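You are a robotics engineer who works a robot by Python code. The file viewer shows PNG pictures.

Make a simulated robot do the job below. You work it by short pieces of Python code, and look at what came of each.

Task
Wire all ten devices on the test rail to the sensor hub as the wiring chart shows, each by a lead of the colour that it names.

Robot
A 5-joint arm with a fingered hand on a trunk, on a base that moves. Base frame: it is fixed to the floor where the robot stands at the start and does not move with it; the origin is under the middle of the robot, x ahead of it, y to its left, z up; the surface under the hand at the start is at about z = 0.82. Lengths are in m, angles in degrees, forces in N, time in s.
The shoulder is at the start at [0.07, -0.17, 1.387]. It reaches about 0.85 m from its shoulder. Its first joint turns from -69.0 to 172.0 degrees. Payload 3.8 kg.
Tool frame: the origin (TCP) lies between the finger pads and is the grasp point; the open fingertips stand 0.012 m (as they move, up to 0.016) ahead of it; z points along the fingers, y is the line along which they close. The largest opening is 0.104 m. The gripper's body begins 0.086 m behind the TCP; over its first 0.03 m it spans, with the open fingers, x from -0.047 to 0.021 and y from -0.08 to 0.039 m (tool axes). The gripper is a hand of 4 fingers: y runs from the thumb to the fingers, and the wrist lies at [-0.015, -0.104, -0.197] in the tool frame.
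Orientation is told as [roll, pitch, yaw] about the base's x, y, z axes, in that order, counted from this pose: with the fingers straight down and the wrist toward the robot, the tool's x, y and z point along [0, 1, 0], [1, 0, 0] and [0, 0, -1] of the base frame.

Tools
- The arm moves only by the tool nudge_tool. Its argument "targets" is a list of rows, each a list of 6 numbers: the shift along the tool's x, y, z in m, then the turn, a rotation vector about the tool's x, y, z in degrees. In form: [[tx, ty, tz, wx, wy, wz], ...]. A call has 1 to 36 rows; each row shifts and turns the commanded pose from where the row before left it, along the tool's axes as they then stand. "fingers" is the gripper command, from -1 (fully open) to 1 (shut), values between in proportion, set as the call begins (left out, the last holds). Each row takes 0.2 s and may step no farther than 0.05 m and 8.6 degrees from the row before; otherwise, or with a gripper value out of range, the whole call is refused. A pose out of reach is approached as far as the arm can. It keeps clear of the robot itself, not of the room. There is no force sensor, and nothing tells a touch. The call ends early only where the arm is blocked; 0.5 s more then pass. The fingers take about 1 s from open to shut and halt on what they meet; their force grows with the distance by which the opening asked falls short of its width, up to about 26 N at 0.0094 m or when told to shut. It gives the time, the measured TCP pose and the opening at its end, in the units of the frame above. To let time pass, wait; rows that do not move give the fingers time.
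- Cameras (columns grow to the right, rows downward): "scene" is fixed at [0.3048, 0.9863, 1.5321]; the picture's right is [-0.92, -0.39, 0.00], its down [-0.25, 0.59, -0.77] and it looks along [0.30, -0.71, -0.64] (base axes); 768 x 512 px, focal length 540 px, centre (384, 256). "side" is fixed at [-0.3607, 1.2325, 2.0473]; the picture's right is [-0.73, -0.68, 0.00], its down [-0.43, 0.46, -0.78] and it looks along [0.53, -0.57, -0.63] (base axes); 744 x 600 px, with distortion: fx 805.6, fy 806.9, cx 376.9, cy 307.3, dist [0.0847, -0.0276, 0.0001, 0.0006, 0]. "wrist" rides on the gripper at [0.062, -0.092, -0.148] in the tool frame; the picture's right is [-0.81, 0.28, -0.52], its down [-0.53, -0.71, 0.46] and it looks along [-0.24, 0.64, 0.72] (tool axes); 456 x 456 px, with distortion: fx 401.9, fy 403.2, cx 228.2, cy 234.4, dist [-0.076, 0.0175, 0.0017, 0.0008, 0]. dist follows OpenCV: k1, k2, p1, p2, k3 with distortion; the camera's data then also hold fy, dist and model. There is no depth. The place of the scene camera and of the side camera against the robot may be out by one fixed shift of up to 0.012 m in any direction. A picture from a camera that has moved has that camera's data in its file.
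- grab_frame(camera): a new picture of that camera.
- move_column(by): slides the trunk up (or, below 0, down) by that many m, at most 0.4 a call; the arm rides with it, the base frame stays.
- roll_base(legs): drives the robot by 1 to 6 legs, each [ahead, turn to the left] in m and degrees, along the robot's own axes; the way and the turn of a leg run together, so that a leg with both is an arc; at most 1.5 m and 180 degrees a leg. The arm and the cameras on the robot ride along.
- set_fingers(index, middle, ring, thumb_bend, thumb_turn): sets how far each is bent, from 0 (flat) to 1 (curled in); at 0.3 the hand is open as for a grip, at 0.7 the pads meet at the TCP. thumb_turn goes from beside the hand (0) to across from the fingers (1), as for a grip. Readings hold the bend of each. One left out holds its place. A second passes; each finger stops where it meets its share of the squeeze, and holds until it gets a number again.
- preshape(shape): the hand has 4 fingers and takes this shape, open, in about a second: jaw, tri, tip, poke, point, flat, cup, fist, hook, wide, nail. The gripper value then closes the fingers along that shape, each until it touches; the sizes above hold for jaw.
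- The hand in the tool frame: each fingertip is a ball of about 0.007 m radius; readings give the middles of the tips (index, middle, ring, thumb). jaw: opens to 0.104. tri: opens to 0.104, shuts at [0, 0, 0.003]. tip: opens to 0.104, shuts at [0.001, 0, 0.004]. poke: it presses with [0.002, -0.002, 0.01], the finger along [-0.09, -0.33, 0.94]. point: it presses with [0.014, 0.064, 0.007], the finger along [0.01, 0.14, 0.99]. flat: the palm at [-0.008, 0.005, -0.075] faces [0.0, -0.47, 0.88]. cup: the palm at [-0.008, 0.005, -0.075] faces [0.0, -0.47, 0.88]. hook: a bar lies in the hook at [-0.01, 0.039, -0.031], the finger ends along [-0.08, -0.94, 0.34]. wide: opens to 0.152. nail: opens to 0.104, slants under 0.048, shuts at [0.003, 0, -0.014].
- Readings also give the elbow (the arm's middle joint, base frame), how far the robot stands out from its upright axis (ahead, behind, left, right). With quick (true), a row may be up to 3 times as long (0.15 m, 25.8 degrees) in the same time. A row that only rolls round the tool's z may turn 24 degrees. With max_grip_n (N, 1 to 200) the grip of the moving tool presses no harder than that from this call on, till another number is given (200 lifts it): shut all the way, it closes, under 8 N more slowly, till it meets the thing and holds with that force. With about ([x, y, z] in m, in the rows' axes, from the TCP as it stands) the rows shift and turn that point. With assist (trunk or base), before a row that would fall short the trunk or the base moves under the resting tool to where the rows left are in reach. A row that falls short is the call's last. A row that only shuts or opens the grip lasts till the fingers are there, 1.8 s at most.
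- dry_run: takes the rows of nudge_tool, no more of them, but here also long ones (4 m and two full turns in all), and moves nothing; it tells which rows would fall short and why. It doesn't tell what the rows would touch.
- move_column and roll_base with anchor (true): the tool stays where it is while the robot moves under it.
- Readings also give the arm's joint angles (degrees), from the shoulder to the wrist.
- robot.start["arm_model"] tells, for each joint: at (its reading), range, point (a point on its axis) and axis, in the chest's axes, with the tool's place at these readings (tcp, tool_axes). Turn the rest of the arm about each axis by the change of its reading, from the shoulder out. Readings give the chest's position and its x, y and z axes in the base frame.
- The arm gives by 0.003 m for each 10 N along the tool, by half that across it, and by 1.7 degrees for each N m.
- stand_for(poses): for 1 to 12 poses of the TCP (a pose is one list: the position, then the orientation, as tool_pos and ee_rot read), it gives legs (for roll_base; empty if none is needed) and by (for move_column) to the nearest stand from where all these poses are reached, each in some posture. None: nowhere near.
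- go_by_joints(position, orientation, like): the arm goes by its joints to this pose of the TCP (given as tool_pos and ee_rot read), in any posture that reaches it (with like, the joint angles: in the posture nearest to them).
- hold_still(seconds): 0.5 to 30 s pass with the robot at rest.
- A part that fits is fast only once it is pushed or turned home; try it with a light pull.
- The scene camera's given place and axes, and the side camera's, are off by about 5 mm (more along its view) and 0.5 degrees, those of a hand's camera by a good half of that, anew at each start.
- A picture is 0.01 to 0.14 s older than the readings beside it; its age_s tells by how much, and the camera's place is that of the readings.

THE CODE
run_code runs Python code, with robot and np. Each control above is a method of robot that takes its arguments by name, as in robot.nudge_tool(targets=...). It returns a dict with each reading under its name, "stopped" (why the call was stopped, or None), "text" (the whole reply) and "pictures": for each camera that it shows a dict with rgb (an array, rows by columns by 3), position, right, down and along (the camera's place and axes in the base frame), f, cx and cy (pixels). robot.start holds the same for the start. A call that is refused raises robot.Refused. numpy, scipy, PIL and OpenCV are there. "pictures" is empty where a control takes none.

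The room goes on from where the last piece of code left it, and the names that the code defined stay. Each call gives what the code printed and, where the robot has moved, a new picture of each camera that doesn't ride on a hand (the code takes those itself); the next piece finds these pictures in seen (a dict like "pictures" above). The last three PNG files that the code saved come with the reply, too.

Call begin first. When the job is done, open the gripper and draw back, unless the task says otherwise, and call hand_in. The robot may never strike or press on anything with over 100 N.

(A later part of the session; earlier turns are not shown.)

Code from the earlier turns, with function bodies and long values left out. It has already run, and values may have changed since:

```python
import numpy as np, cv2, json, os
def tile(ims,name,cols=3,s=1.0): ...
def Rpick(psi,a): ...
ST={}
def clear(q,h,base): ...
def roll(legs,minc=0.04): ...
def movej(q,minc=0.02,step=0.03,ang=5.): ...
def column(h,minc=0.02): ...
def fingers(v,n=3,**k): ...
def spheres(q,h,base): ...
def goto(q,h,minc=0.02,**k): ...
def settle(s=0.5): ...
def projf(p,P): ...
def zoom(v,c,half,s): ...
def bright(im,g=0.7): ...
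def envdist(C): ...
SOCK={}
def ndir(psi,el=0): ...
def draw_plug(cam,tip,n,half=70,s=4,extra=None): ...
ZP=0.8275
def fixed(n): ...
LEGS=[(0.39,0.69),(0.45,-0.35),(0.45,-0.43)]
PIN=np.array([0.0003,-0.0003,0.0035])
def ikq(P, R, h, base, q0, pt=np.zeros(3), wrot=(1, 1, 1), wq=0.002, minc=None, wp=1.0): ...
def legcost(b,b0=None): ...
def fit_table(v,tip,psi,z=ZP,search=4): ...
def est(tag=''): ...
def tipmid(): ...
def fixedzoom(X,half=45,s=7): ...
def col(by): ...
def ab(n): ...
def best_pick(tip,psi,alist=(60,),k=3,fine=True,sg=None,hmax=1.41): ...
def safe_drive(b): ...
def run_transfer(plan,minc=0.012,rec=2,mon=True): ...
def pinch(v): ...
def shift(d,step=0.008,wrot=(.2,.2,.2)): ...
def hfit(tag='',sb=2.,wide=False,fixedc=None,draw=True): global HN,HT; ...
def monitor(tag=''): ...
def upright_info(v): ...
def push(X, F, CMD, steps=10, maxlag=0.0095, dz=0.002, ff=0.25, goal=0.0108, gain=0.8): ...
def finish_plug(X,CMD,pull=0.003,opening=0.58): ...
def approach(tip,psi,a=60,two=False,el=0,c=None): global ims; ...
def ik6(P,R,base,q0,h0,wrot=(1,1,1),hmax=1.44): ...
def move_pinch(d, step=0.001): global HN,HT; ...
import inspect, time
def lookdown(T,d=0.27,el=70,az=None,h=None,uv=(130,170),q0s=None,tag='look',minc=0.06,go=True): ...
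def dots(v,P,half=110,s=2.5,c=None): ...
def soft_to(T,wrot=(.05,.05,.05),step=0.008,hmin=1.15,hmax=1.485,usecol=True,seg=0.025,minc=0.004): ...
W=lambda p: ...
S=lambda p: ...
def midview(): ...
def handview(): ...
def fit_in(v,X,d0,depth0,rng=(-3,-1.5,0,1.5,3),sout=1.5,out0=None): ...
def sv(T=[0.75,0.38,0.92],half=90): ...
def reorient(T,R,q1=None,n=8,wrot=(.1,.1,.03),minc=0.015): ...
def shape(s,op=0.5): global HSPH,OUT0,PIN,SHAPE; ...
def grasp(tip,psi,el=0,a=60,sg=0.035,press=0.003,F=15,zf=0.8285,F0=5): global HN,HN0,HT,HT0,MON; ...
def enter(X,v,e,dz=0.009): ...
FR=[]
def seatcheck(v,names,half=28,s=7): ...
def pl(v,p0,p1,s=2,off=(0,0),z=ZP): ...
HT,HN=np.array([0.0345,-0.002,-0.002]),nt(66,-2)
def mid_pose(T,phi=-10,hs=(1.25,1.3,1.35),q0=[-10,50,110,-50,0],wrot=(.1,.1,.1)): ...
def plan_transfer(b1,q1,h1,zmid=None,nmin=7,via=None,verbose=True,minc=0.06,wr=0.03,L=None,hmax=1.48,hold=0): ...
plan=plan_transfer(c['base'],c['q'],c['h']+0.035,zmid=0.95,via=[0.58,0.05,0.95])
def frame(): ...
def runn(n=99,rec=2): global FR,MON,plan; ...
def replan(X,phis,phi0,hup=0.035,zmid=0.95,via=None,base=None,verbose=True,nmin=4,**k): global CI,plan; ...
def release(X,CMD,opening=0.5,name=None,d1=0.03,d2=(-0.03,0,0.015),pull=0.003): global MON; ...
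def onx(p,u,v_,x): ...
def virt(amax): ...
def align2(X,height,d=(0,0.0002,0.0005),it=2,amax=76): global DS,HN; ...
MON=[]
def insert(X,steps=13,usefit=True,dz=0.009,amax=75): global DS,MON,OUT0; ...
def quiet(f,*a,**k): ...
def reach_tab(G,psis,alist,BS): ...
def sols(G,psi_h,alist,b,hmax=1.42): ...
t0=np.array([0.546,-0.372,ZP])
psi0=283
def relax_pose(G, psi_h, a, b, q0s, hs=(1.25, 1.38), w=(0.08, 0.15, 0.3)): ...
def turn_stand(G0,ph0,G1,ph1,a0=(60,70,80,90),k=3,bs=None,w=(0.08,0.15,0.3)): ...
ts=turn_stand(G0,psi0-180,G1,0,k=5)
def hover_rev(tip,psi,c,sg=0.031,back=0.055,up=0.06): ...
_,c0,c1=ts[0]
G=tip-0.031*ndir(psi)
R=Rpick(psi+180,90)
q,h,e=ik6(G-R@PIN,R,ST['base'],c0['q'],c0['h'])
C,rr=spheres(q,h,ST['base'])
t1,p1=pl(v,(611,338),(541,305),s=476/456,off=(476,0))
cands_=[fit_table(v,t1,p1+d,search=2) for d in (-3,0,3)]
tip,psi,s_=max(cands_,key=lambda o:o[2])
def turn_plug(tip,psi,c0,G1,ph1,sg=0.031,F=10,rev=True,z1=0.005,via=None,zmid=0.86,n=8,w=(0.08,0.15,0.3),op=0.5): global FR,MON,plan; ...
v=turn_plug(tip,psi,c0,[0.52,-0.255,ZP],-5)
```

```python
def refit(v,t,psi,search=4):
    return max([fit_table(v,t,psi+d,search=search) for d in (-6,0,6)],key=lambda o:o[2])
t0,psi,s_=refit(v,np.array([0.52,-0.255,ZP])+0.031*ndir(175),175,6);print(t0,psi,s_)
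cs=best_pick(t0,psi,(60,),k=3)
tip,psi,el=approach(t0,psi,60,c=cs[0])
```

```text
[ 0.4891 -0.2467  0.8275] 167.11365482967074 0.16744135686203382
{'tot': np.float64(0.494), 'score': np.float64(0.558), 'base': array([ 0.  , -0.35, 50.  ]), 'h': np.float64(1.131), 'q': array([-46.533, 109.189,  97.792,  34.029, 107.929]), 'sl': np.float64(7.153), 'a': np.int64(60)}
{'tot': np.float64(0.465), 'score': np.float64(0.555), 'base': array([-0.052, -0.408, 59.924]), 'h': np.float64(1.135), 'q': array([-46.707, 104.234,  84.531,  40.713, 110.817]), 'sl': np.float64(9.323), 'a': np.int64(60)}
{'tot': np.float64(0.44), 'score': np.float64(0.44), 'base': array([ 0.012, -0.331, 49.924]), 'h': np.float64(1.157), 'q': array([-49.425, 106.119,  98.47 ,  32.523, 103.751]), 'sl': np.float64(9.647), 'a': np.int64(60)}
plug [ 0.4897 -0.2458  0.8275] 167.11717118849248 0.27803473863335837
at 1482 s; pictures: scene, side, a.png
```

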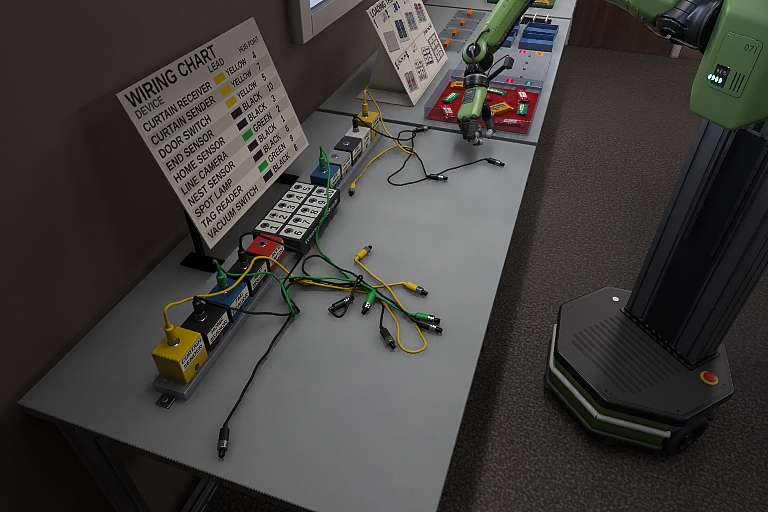

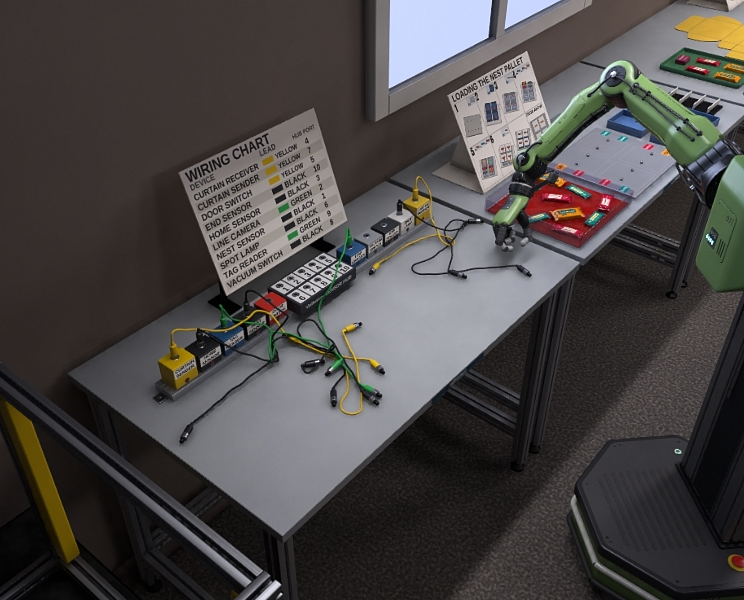

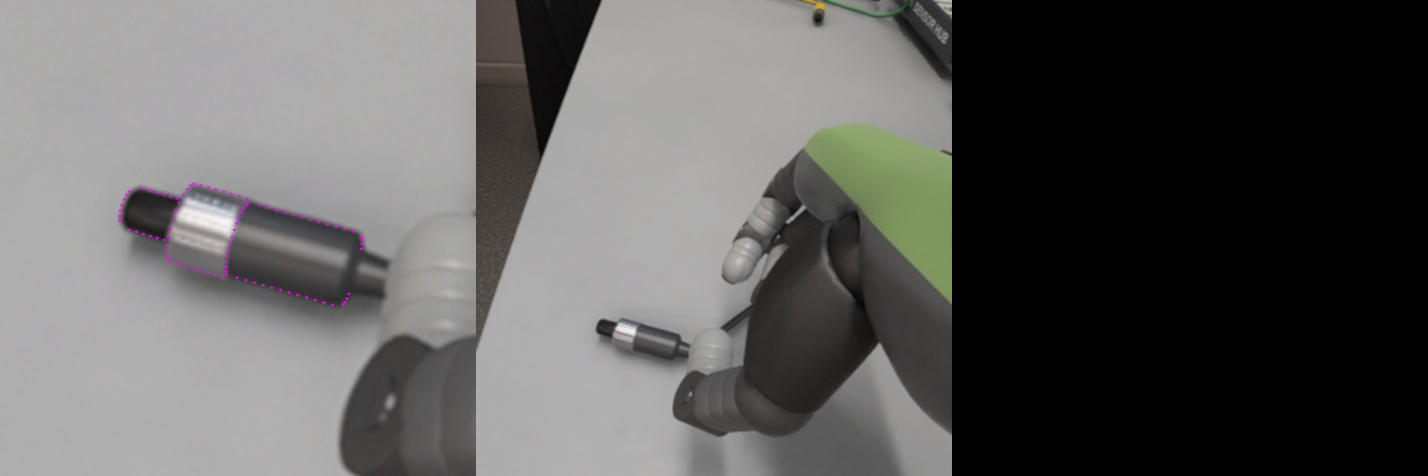

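```python
v=grasp(tip,psi,el)
X=SOCK['end'];col(0.02)
replan(X,(-20,-15,-10,-5,0,5,10),-5,zmid=0.90,nmin=11,via=[0.36,0.22,0.88])
```

```text
pre err [1.0647 0.4796 1.608 ] [-0.2058 -0.157  -0.2391]
down [-1.5615 -0.8296  1.1912] [[0.0023, 0.0199, -0.0141], [-0.0084, -0.004, -0.0467], [-0.0251, -0.0069, -0.055], [0.0016, -0.0213, -0.0152]]
pressed z [np.float64(0.8276), np.float64(0.8291)]
shut open 0.0096 tip [34.   1.1 -3.4] ab [68.3  3.7] grip s 32.2 out -0.3 side 0.8 s 0.276
lift open 0.0086 tip [33.3 -1.3 -2.6] ab [66.7 -0.2] grip s 32.6 out -1.5 side 0.3 s 0.284
firm open 0.0076 tip [33.1 -1.9 -2.5] ab [66.6 -1. ] grip s 32.4 out -1.4 side 0.1 s 0.277
{'score': np.float64(1.0), 'base': array([ 0.098, -0.235, 49.827]), 'h': np.float64(1.279), 'q': array([  9.786,  35.833,  82.048, -26.161, -37.229]), 'k': np.float64(0.434), 'kr': np.float64(0.104), 'cl': np.float64(0.067), 'phi': np.int64(-10), 'tot': np.float64(0.9)}
[0.05 0.  ] [-39. 103. 110.  28.  97.] h1.15 P [ 0.5  -0.18  0.87] swing [ 0.55 -0.21  0.85] n [-1.   0.1  0.1] y [0.1 1.  0.2] c 0.035 0.035
[0.05 0.  ] [-34.  96. 120.  22.  86.] h1.14 P [ 0.48 -0.11  0.88] swing [ 0.53 -0.14  0.87] n [-1. -0. -0.] y [-0.   0.9  0.4] c 0.045 0.045
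[0.05 0.  ] [-32.  89. 128.  16.  74.] h1.14 P [ 0.48 -0.05  0.89] swing [ 0.52 -0.07  0.88] n [-1.  -0.  -0.2] y [-0.1  0.8  0.6] c 0.052 0.052
[0 0] [-27.  82. 131.   9.  63.] h1.12 P [ 0.5  -0.03  0.9 ] swing [ 0.48 -0.05  0.89] n [-0.9  0.1 -0.3] y [-0.2  0.7  0.7] c 0.057 0.057
[0 0] [-25.  76. 132.   3.  51.] h1.12 P [ 0.52 -0.02  0.91] swing [ 0.5  -0.03  0.9 ] n [-0.9  0.2 -0.5] y [-0.2  0.7  0.7] c 0.060 0.060
[0 0] [-23.  75. 131.  -1.  40.] h1.12 P [ 0.55 -0.02  0.9 ] swing [ 0.52 -0.02  0.91] n [-0.7  0.2 -0.6] y [-0.3  0.7  0.6] c 0.060 0.060
[0 0] [-24.  65. 127.  -4.  28.] h1.17 P [ 0.59 -0.03  0.91] swing [ 0.55 -0.02  0.9 ] n [-0.6  0.3 -0.7] y [-0.2  0.8  0.6] c 0.060 0.060
[0 0] [-16.  31. 110. -11.  14.] h1.30 P [ 0.65 -0.03  0.92] swing [ 0.59 -0.03  0.91] n [-0.5  0.7 -0.5] y [0.2 0.7 0.7] c 0.060 0.060
[0 0] [ -6.  27. 100. -16.  -3.] h1.32 P [ 0.71 -0.01  0.93] swing [ 0.65 -0.03  0.92] n [-0.4  0.6 -0.7] y [0.2 0.8 0.6] c 0.060 0.060
[0 0] [  2.  31.  92. -21. -20.] h1.32 P [ 0.79 -0.05  0.94] swing [ 0.71 -0.01  0.93] n [-0.2  0.3 -0.9] y [0.1 0.9 0.3] c 0.060 0.061
[0 0] [ 10.  36.  82. -26. -37.] h1.31 P [ 0.88 -0.1   0.95] swing [ 0.79 -0.05  0.94] n [ 0.  0. -1.] y [0.2 1.  0. ] c 0.061 0.049
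min clear 0.035
at 1494 s; pictures: scene, side, b.png
```

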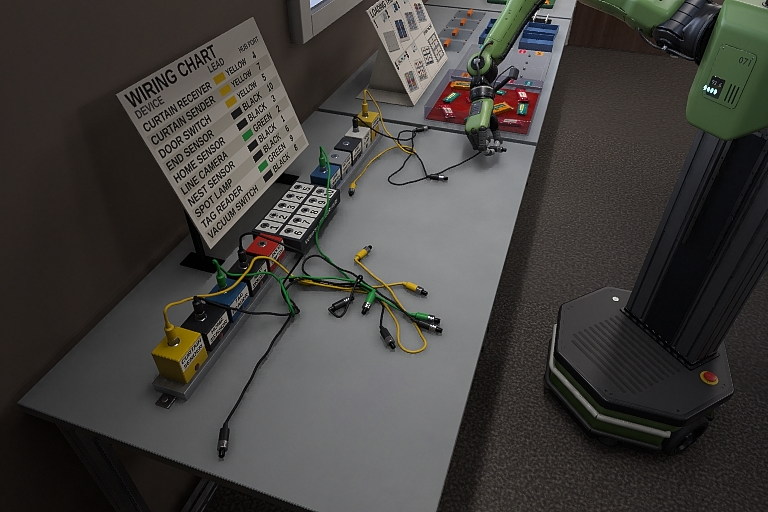

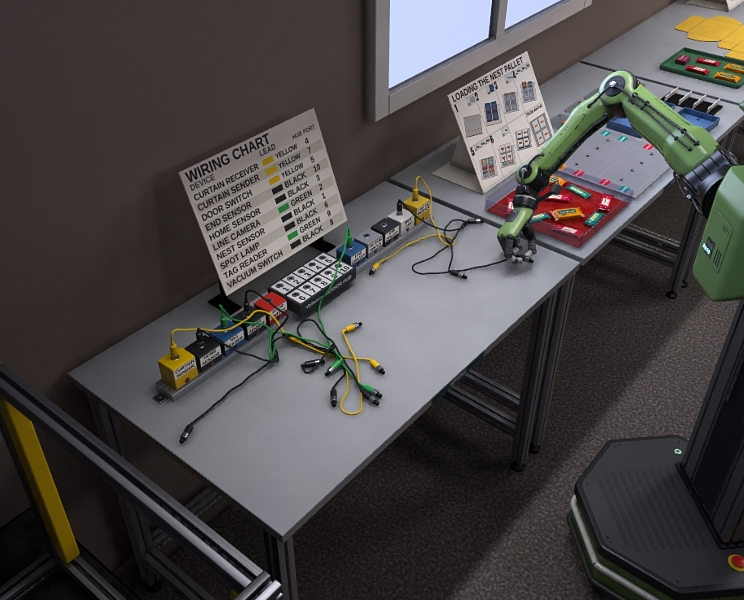

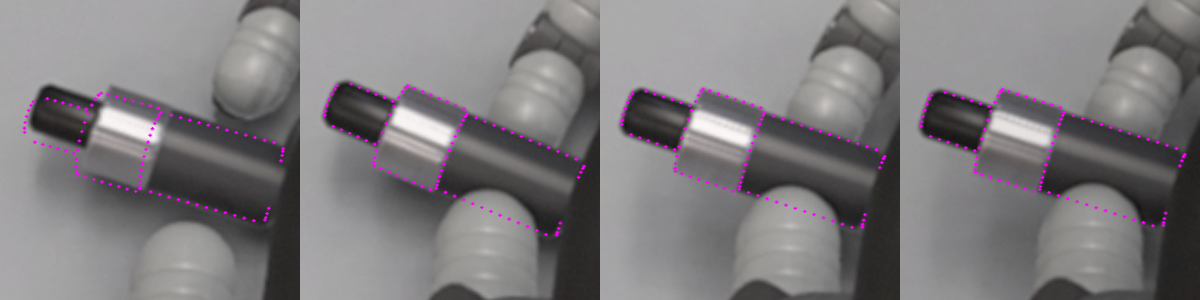

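```python
def run_transfer(plan,minc=0.012,rec=2,mon=True):
    while plan:
        p_=plan[0]
        if abs(p_['leg'][0])>1e-4 or abs(p_['leg'][1])>0.05:
            r=roll([list(map(float,p_['leg']))],minc);p_['leg']=[0,0]
            if r['stopped']: raise RuntimeError(r['stopped'])
        q0,h0=ST['q'].copy(),ST['h'];k=int(abs(p_['h']-h0)/0.035)+1
        for j in range(1,k+1):
            qj,hj=q0+(p_['q']-q0)*j/k,h0+(p_['h']-h0)*j/k
            if hj>ST['h']+0.004: column(hj)
            r=movej(qj,minc,step=0.015,ang=4.)
            if r['stopped']: raise RuntimeError(r['stopped'])
            if hj<ST['h']-0.004: column(hj,minc)
        plan.pop(0)
        if rec and len(plan)%rec==0: frame()
        if mon: monitor(str(len(plan)))
def monitor(tag=''):
    v=quiet(hfit,tag);m=tipmid();d=HT-m;G_=d-(d@HN)*HN;o=np.cross(HN,[0,1,0]);print('[%s a%.0f b%.0f o%.1f]'%(tag,*ab(HN),1000*G_@o),end=' ')
    if ST['r']['opening']<0.002: raise RuntimeError('lost')
    if G_@o>0.003 or abs(G_@o)>0.007 or not 30<ab(HN)[0]<125 or not 0.02<d@HN<0.041: raise RuntimeError('slipping')
def runn(n=99,rec=2,c=None):
    global plan,FR,MON
    FR=[];MON=[];part=plan[:n];k=len(part)
    try: run_transfer(part,rec=rec)
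    finally:
        plan=plan[k-len(part):];print()
        if FR: tile(FR[-4:],'a.png',4,1.1)
        v=est();tile([cv2.resize(bright(v['rgb'],0.55),(560,560),interpolation=cv2.INTER_CUBIC)]+[cv2.resize(x,(560,560)) for x in fixedzoom(pinch(v)-[0.04,0,0.03],60)],'b.png',3,0.85)
    if not plan: settle();upright_info(hfit('there'))
def frame(): FR.append(robot.grab_frame(camera='scene')['pictures']['scene']['rgb'][80:400,190:540])
runn()
```

```text
[10 a66 b-1 o-1.6] [9 a67 b-1 o-2.5] [8 a66 b0 o-2.6] [7 a67 b-1 o-1.7] [6 a68 b-1 o-1.1] [5 a68 b-1 o-1.0] [4 a69 b-0 o-0.9] [3 a67 b-1 o-0.7] [2 a69 b-1 o-1.0] [1 a68 b0 o-1.3] [0 a68 b-1 o-1.6] 
there open 0.0078 tip [33.7 -1.9 -3.7] ab [68.5 -1.2] grip s 32.5 out -1.7 side 0.0 s 0.215
   tip-X [-3.1  1.1 34.1] n [-0.03 -0.   -1.  ] tilt 1.8 phi -9
at 1532 s; pictures: scene, side, a.png, b.png
```

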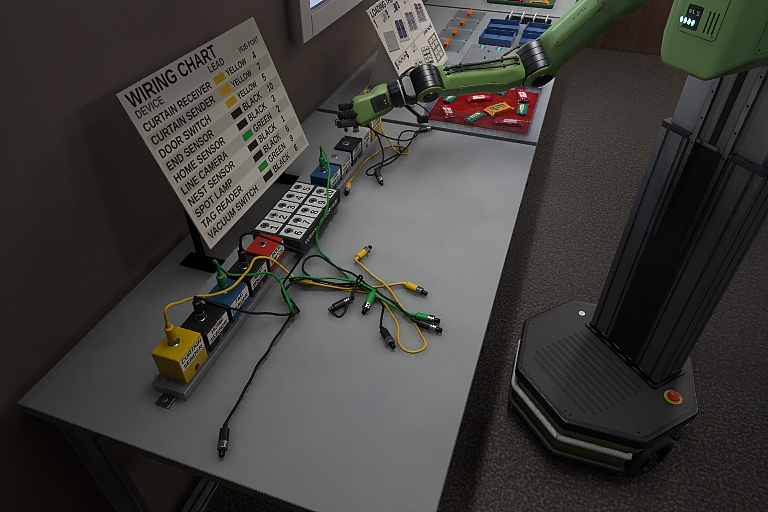

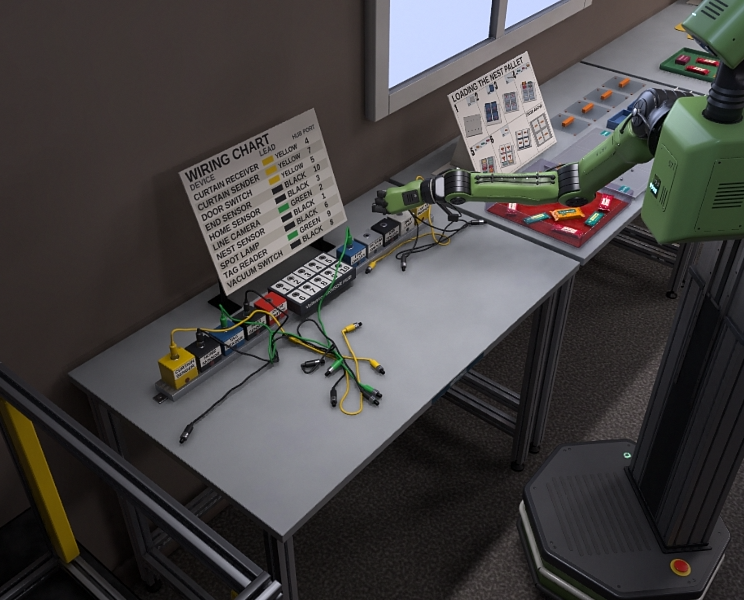

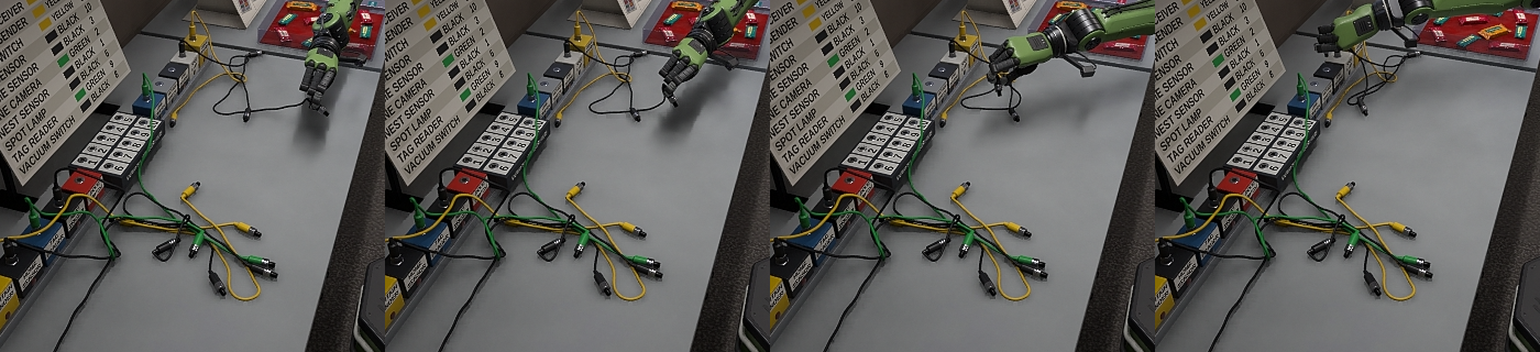

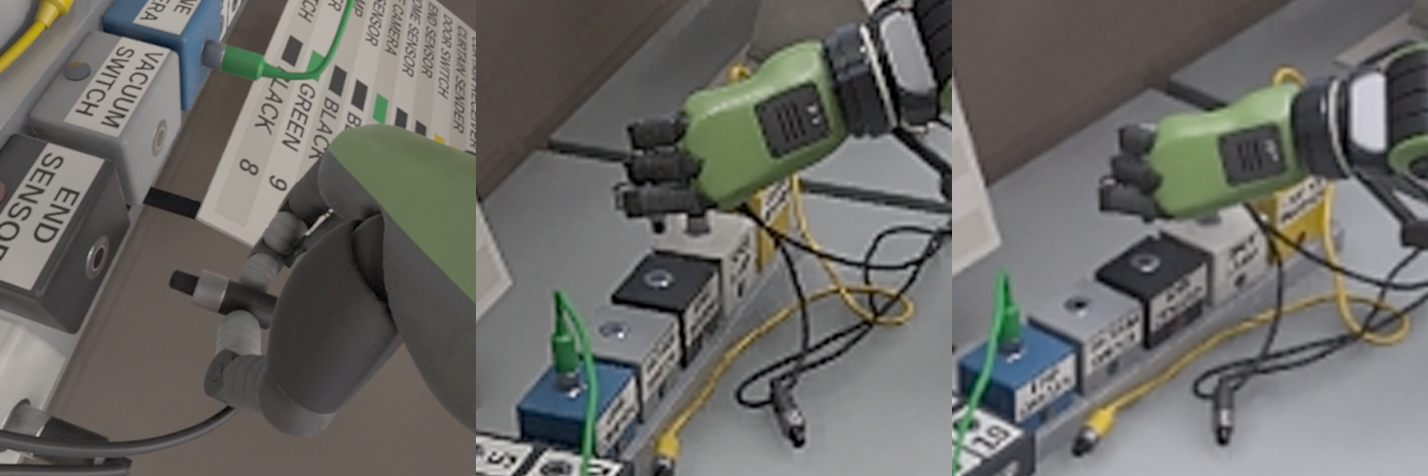

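```python
F,CMD=insert(X)
```

```text
above open 0.0078 tip [33.7 -1.9 -3.7] ab [68.4 -1.2] grip s 32.5 out -1.8 side -0.0 s 0.213
turned open 0.0078 tip [33.7 -1.9 -3.7] ab [68.4 -1.2] grip s 32.5 out -1.8 side -0.0 s 0.216
near open 0.0078 tip [33.7 -1.9 -3.7] ab [68.8 -1.2] grip s 32.5 out -1.5 side -0.0 s 0.214
sock [0.1 0.  2.7] 0.15 elev 11 False
align open 0.0078 tip [33.7 -1.9 -3.6] ab [69.1 -1.3] grip s 32.6 out -1.3 side 0.1 s 0.211
   err [-0.   0.6 -0.6] n [-0.016  0.001 -1.   ]
in depth 2.8 [-1.7  8. ] s 29.6 sc 0.18 lag 1.8
push 0 depth 2.7 tilt [0.3 5.1] grip s 29.7 lag [0.8 0.2 2.5] open 0.0063 sc 0.19 
push 1 depth 2.4 tilt [-0.5  2.8] grip s 29.8 lag [0.2 0.9 3.8] open 0.0065 sc 0.18 
push 2 depth 4.6 tilt [0.4 2.7] grip s 30.9 lag [0.7 2.7 4.7] open 0.0065 sc 0.19 
push 3 depth 2.9 tilt [2.5 0.2] grip s 29.2 lag [1.9 2.3 6.8] open 0.0066 sc 0.19 
push 4 depth 3.8 tilt [ 2.5 -0. ] grip s 28.5 lag [2.7 2.9 7.2] open 0.0068 sc 0.19 
push 5 depth 4.9 tilt [2.1 0.3] grip s 29.0 lag [3.2 3.3 8.7] open 0.0071 sc 0.19 
push 6 depth 5.2 tilt [ 1.8 -0.7] grip s 29.2 lag [ 3.4  3.5 10.6] open 0.0072 sc 0.19 
push 7 depth 5.1 tilt [-0.  -1.6] grip s 28.6 lag [ 3.4  3.2 10. ] open 0.0072 sc 0.19 
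push 8 depth 7.2 tilt [-0.1 -0.8] grip s 29.3 lag [3.6 2.5 8.6] open 0.0072 sc 0.19 
push 9 depth 7.6 tilt [-0.8  0.4] grip s 29.7 lag [ 2.6  3.3 10.2] open 0.0068 sc 0.19 
push 10 depth 6.5 tilt [-0.4  1. ] grip s 28.0 lag [2.6 3.7 9.6] open 0.0068 sc 0.19 
push 11 depth 7.9 tilt [-0.   1.1] grip s 29.4 lag [2.5 4.  9.6] open 0.0068 sc 0.20 
push 12 depth 5.8 tilt [-0.1  0.9] grip s 27.5 lag [2.6 4.1 9.7] open 0.0068 sc 0.20
at 1555 s; pictures: scene, side, a.png
```

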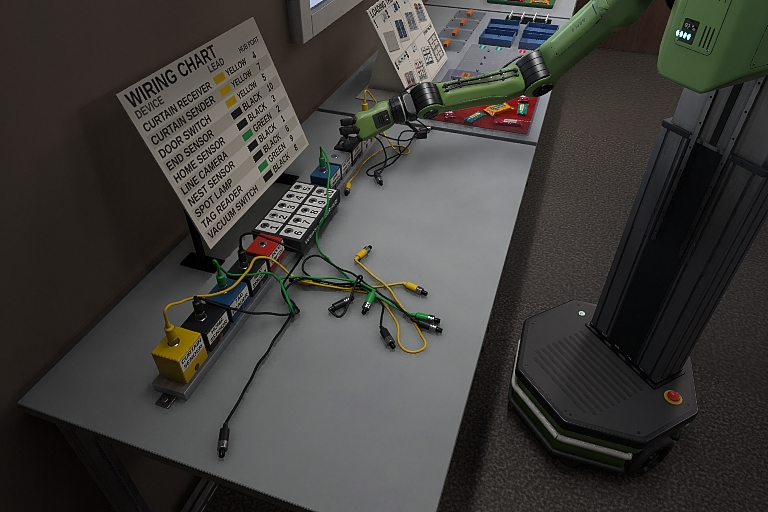

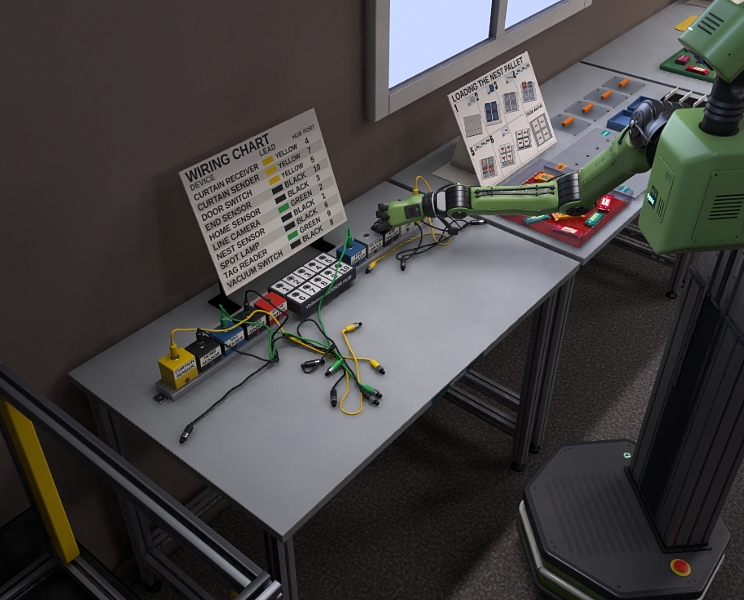

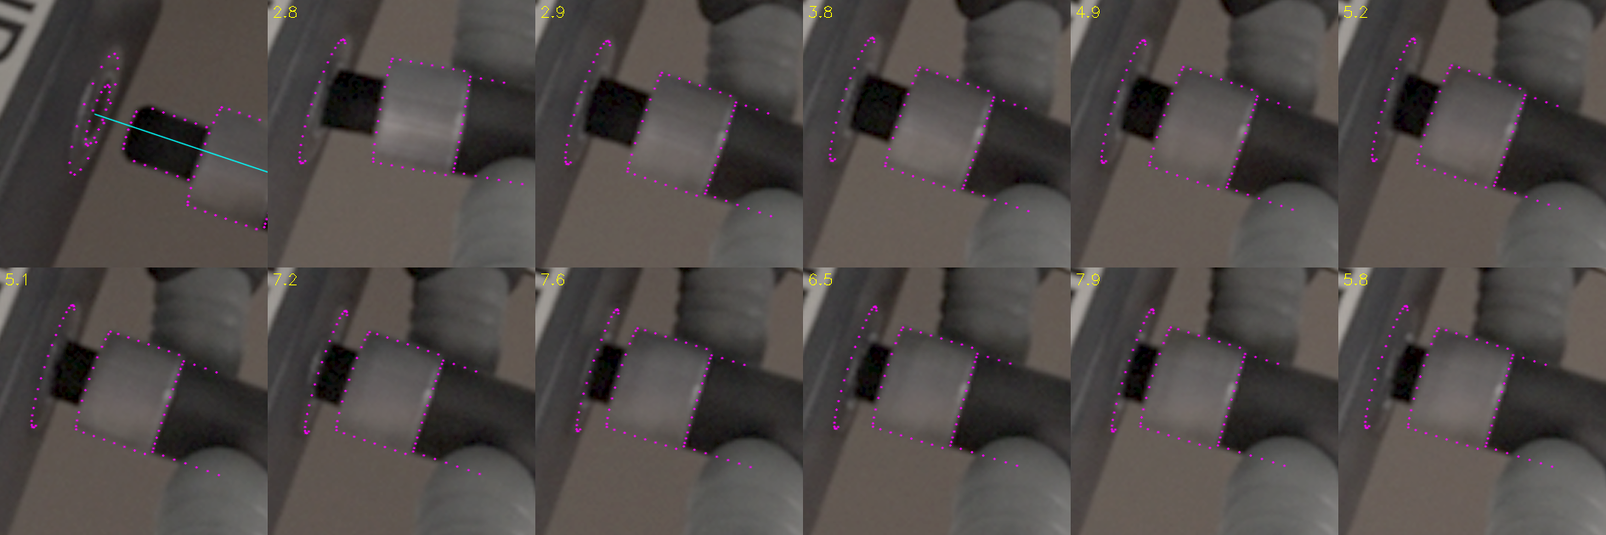

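```python
MON=[];F['depth']=0.0075
F,CMD=push(X,F,CMD,5,maxlag=0.014,goal=0.0103)
tile(MON,'a.png',6,0.85)
```

```text
push 0 depth 7.7 tilt [-1.3 -1.3] grip s 28.5 lag [ 2.4  3.9 10.8] open 0.0073 sc 0.19 
push 1 depth 11.5 tilt [1.1 0.9] grip s 29.1 lag [1.8 3.9 9.6] open 0.0074 sc 0.20 
push 2 depth 12.0 tilt [1.2 0.7] grip s 28.9 lag [ 2.5  4.3 10.8] open 0.0071 sc 0.20
at 1559 s; pictures: scene, side, a.png
```

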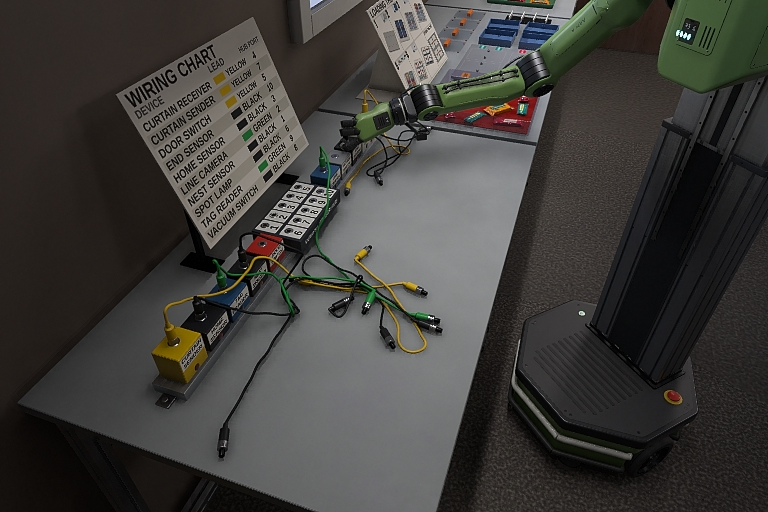

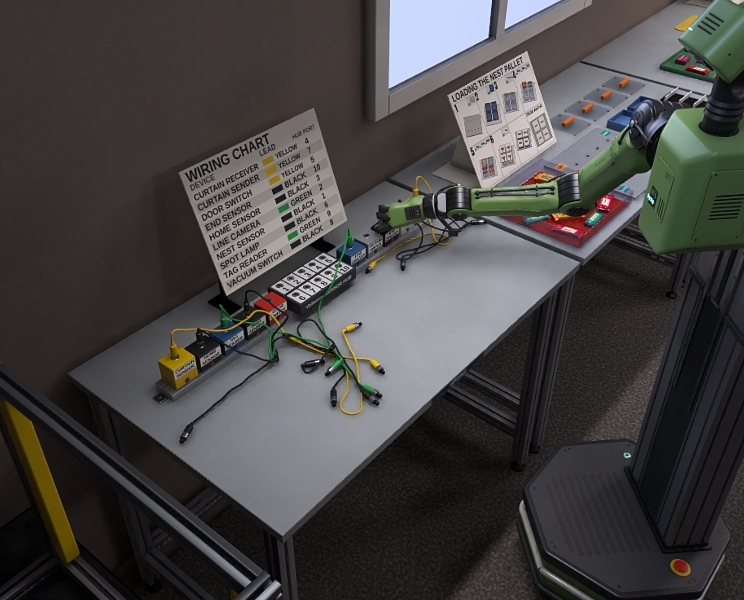

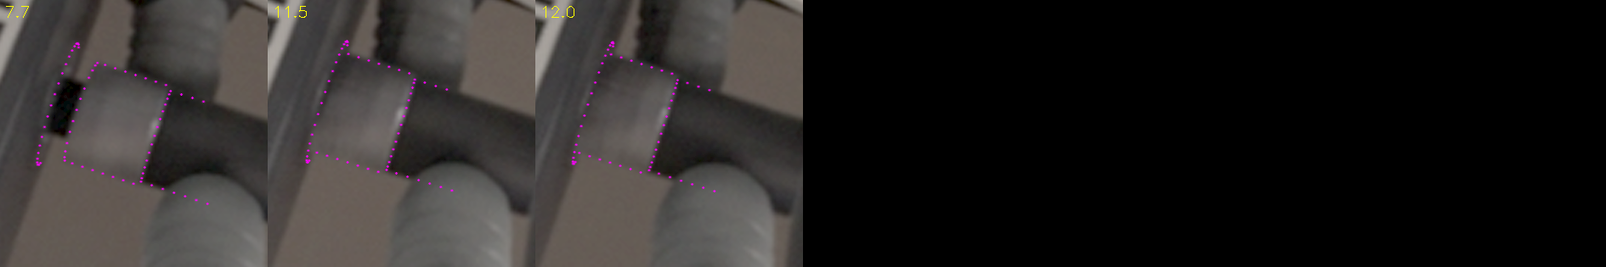

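```python
exec(inspect.getsource(insert).replace("goal=0.0103","goal=0.0103,maxlag=0.0135").replace("steps=13","steps=16"))
def release(X,CMD,opening=0.52,d1=0.03,d2=(-0.03,0,0.015),pull=0.002):
    global MON
    MON=[];F=finish_plug(X,CMD,pull=pull,opening=opening);MON=MON[1:]
    shift(-d1*ST['R'][:,2],0.006);settle();shift(d2,0.008);settle();v=est();MON.append(cv2.resize(bright(v['rgb'],0.55),(315,315)))
    im,m=zoom(v,projf(v,X+[0,0,0.012])[0],30,5.25);MON.append(bright(im,0.5));MON+=[cv2.resize(x,(315,315)) for x in fixedzoom(pinch(v)-[0.0,0,0.02],50)];tile(MON,'b.png',6,0.9);return v
v=release(X,CMD)
```

```text
pull: depth 12.3 -> 11.6 lag [ 1.1 -0.4 -0.6]
released depth 10.5 [-0.1 -5. ] 0.0255
at 1570 s; pictures: scene, side, b.png
```

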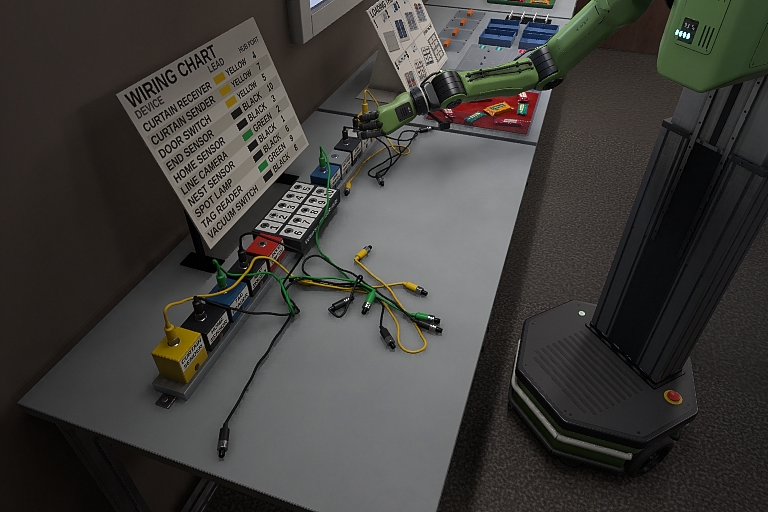

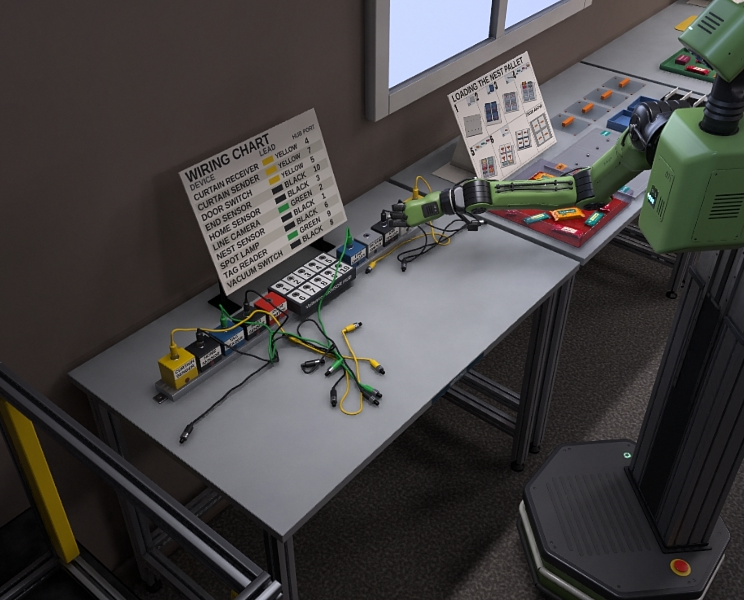

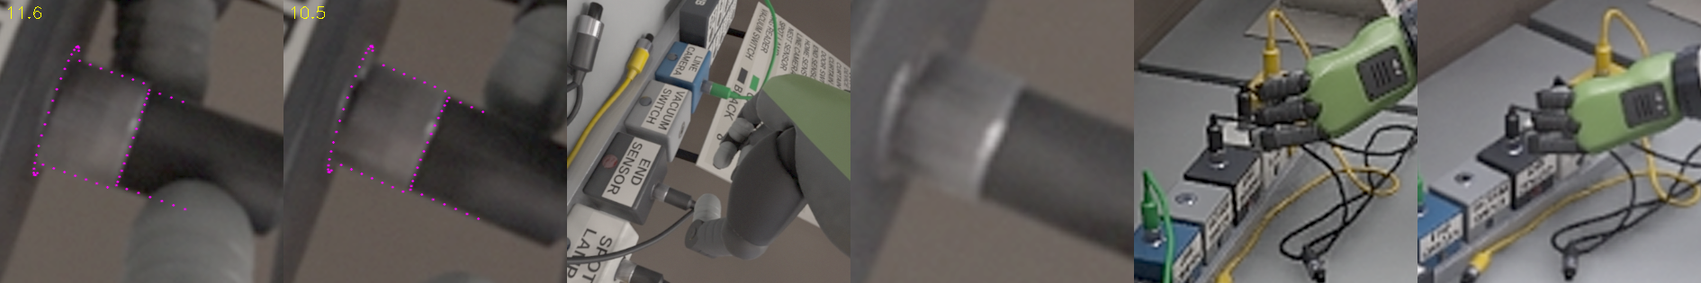

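```python
shift([-0.03,0,0.03],0.01);col(0.10);settle()
safe_drive([0.08,-0.05,70]);ims=[]
va=lookdown([0.60,0.33,0.83],0.30,el=82,uv=(150,215),h=1.44)
tile([cv2.resize(x,(912,912),interpolation=cv2.INTER_CUBIC) for x in ims],'c.png',1)
vb=lookdown([0.72,0.34,0.84],0.27,el=75,uv=(140,200),h=1.44)
tile([cv2.resize(x,(912,912),interpolation=cv2.INTER_CUBIC) for x in ims],'c.png',2)
```

```text
look cost 0.50 [ 16.  12.  85. -98. 152.] 1.44
look cost 0.11 [ 29.  18.  55. -80. 154.] 1.44
at 1592 s; pictures: scene, side, c.png
```

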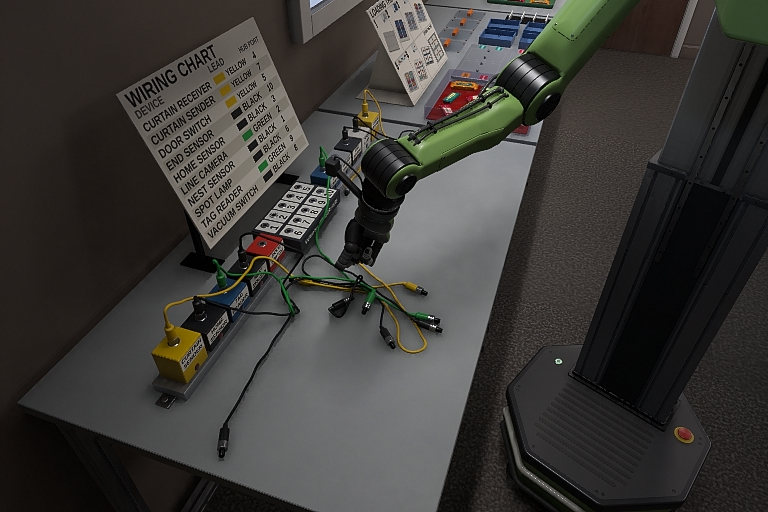

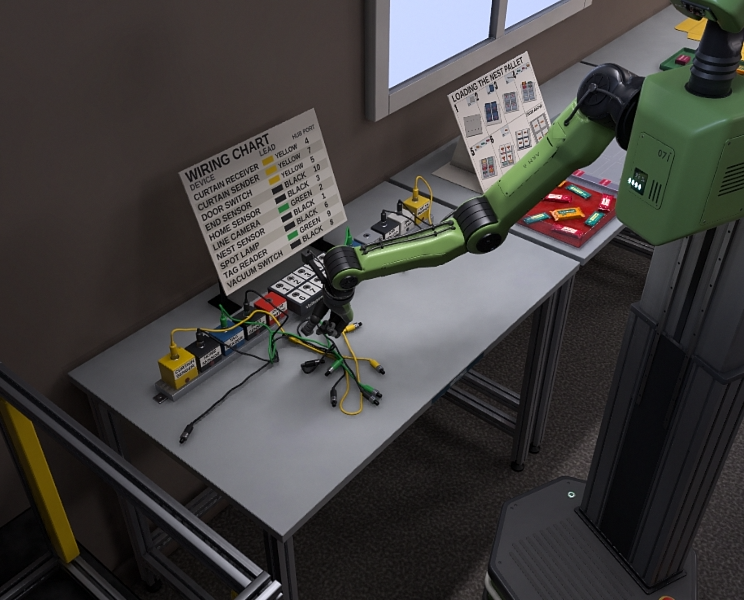

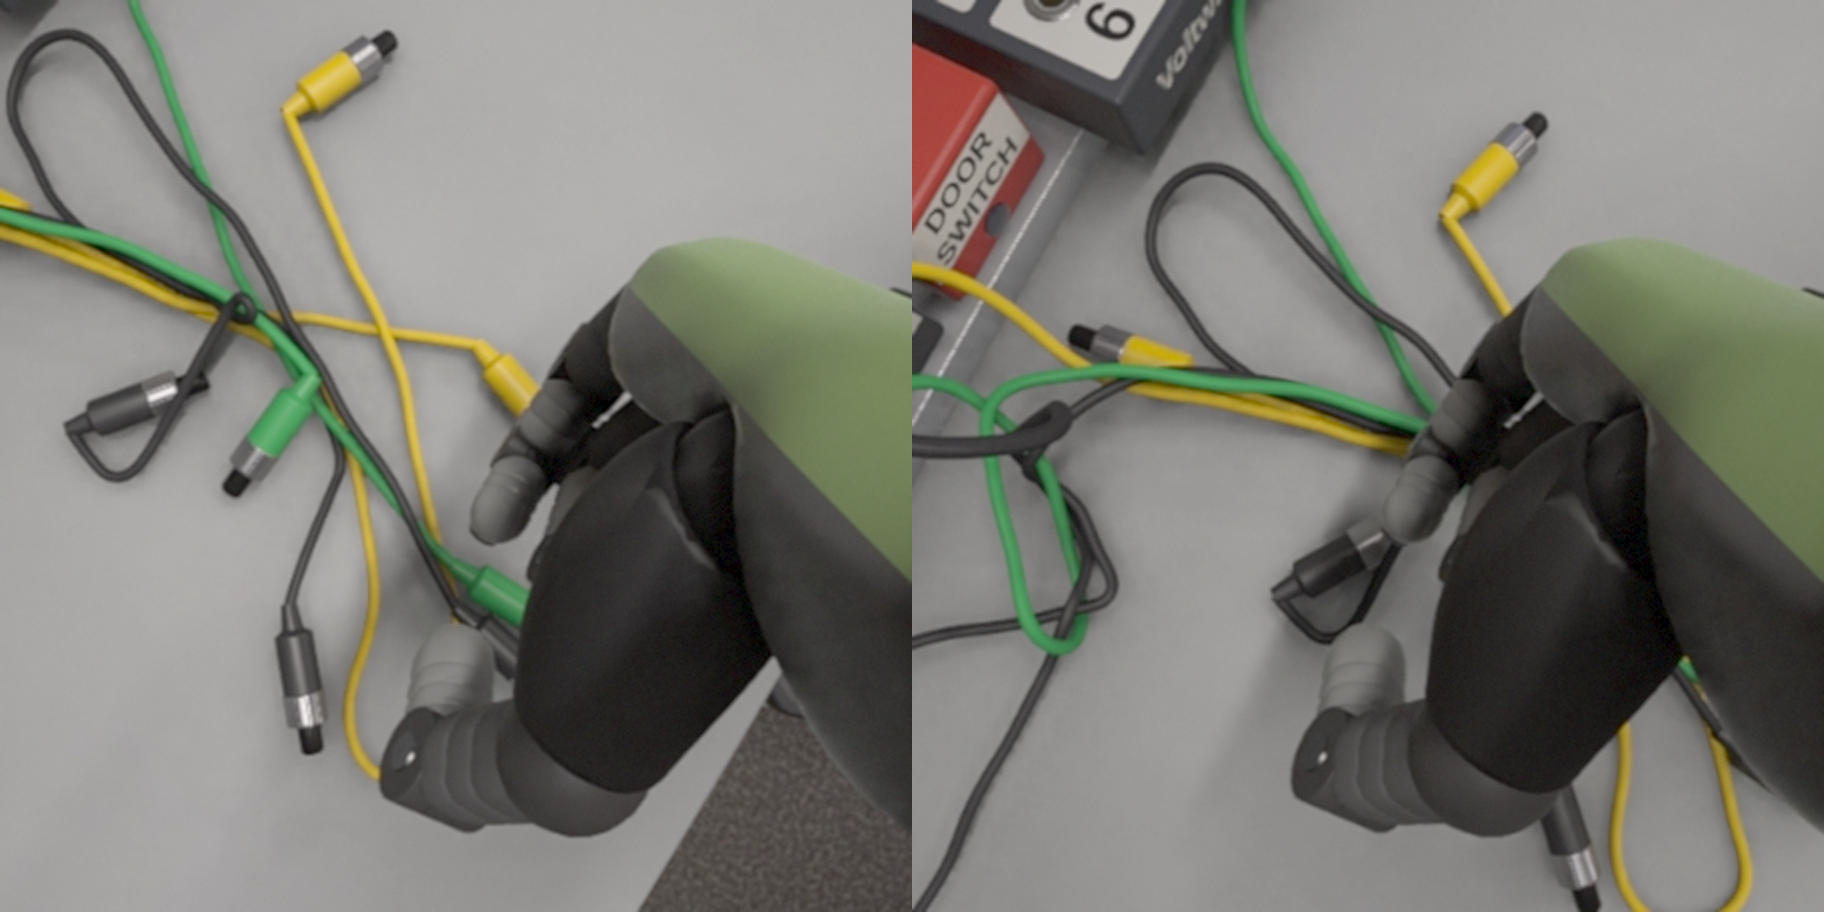

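```python
t0,psi0=pl(va,(393,40),(308,103));t0,psi0,s_=refit(va,t0,psi0,2);print(t0,psi0,s_)
G0=t0-0.031*ndir(psi0);o=[]
for bx in (0.0,0.04,0.08,0.11):
    for by in np.arange(-0.35,0.11,0.05):
        for c in sols(G0,psi0-180,(60,70,80,90),(bx,by,90)): o.append((c['score']-legcost(c['base']),c))
o.sort(key=lambda x:-x[0])
for t,c in o[:6]: print('%.2f'%t,c['base'],c['a'],round(c['h'],2),np.round(c['q']))
print(LEGS)
```

```text
[0.6677 0.1866 0.8275] 257.58589426247227 0.2724693458742653
0.92 [ 0.08 -0.05 90.  ] 70 1.39 [-27.  47.  79. -52. 131.]
0.90 [ 0.08 -0.   90.  ] 70 1.37 [-39.  53.  87. -51. 143.]
0.88 [ 0.08 -0.1  90.  ] 60 1.31 [-31.  56.  91. -56. 145.]
0.88 [ 0.08 -0.1  90.  ] 70 1.39 [-16.  43.  74. -54. 123.]
0.87 [ 0.11  0.05 90.  ] 80 1.42 [-38.  45.  84. -55. 131.]
0.86 [ 0.08 -0.15 90.  ] 60 1.32 [-18.  49.  85. -57. 133.]
[(0.39, 0.69), (0.45, -0.35), (0.45, -0.43)]
at 1592 s; pictures: none, as the robot has not moved
```

```python
c0=o[0][1];safe_drive(c0['base'])
def hover_rev(tip,psi,c,sg=0.031,back=0.05,up=0.06,rev=True):
    ph=psi+(180 if rev else 0);G=np.array(tip)-sg*ndir(psi);Rp=Rpick(ph,c['a']);hh=min(c['h']+up,1.48)
    q,ep,er=ikq(G-back*ndir(ph)+[0,0,up],Rp,hh,ST['base'],c['q'],PIN,wrot=(.3,.3,.3));goto(q,hh,0.012);settle();v=est('hover')
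    t,p_,s_=refit(v,tip,psi,5);print('plug',t,p_,s_)
    tile([draw_plug(v,t,ndir(p_),80,3.5),cv2.resize(bright(v['rgb']),(560,560))],'a.png',2,0.7);return v,t,p_
def grab_flat(tip,psi,c0,sg=0.031,F=12,rev=True,lift=0.016):
    global MON
    ph=psi+(180 if rev else 0);G=np.array(tip)-sg*ndir(psi);G[2]=0.8285;MON=[]
    st=relax_pose(G,ph,c0['a'],ST['base'],[c0['q']],hs=(c0['h'],),w=(1,0.03,0.3));print('start',np.round(st['q']),round(st['h'],3),np.round(st['er'],1));assert abs(st['er'][0])<2 and st['ep']<0.001
    q,h=st['q'],st['h']
    if ST['h']<h+0.035: column(min(h+0.045,1.485))
    movej(q,-0.01);col(h+0.016-ST['h']);settle();v=est('pre');e=G+[0,0,0.016]-pinch(v);print('pre err',np.round(e*1000,1))
    if np.linalg.norm(e[:2])>0.0015: move_pinch([e[0],e[1],0])
    col(-0.016+e[2]-0.002);settle();v=est();MON.append(cv2.resize(dots(v,pinch(v)),(330,330)))
    fingers(1.0,7,max_grip_n=5);col(lift/2);fingers(1.0,2,max_grip_n=F);col(lift/2);settle();v=est();MON.append(cv2.resize(dots(v,pinch(v)),(330,330)));print('open',ST['r']['opening']);tile(MON,'b.png',5)
    if ST['r']['opening']<0.004: raise RuntimeError('missed')
    return c0['a']+st['er'][1]
v,tip,psi=hover_rev(t0,psi0,c0)
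if np.linalg.norm(tip-t0)<0.003 and abs(psi-psi0)<4: a_=grab_flat(tip,psi,c0)
```

```text
plug [0.6685 0.1864 0.8275] 257.58945044700215 0.2602846204107846
start [-27.  47.  78. -51. 132.] 1.391 [-0.  -0.1 -0. ]
pre err [ 0.8 -0.8  1.1]
open 0.0091
at 1609 s; pictures: scene, side, a.png, b.png
```

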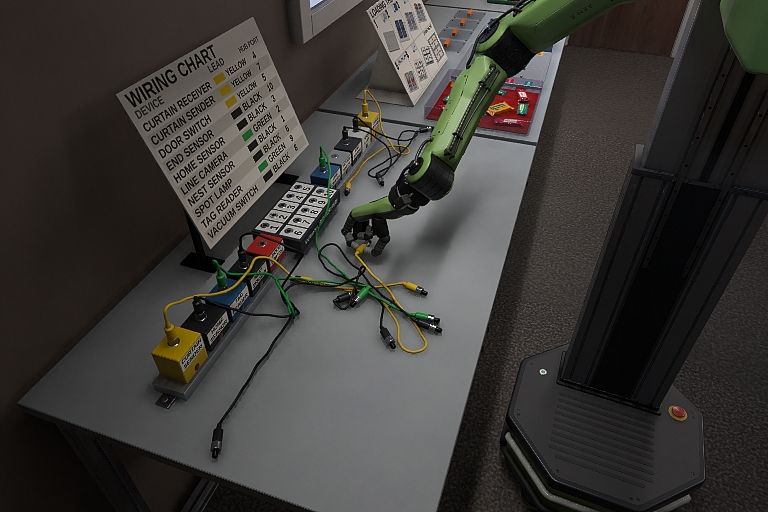

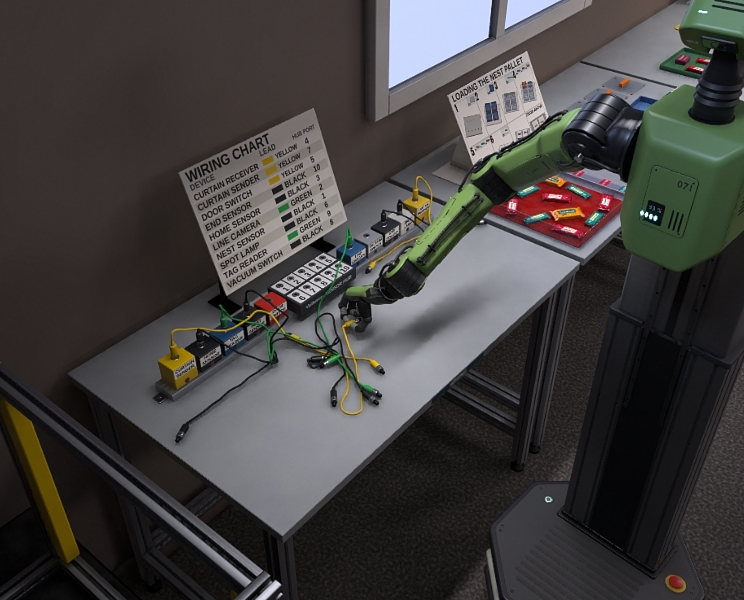

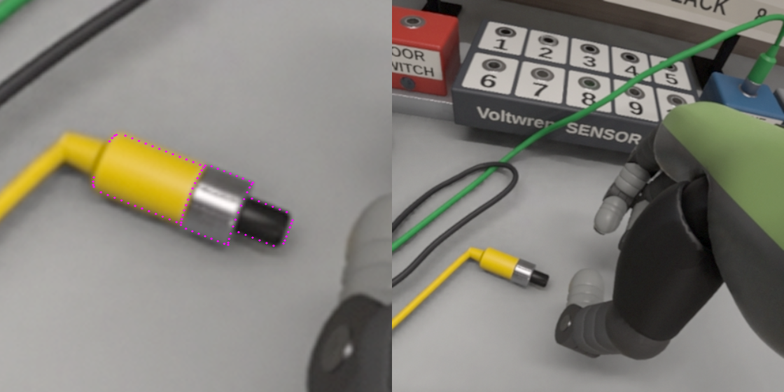

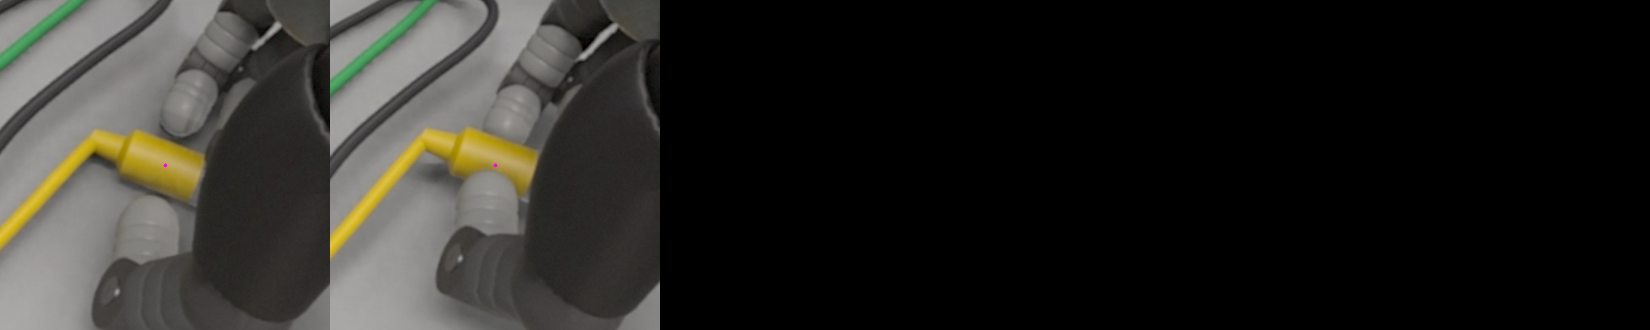

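```python
FR=[]
def heap(): FR.append(cv2.resize(bright(fixed('scene')['rgb'][190:410,230:490],0.7),None,fx=1.6,fy=1.6,interpolation=cv2.INTER_CUBIC))
v=soft_to([0.60,0.14,0.85],wrot=(.1,.1,.1),step=0.006);heap()
for k in range(3):
    r=roll([[-0.07,0]],0.008);settle();heap();print(pinch(est()),ST['r']['opening'],r['stopped'])
tile(FR,'a.png',4)
```

```text
[0.6002 0.0728 0.8507] 0.009 None
[0.6004 0.0021 0.8504] 0.009 None
[ 0.6016 -0.0676  0.8504] 0.009 None
at 1623 s; pictures: scene, side, a.png
```

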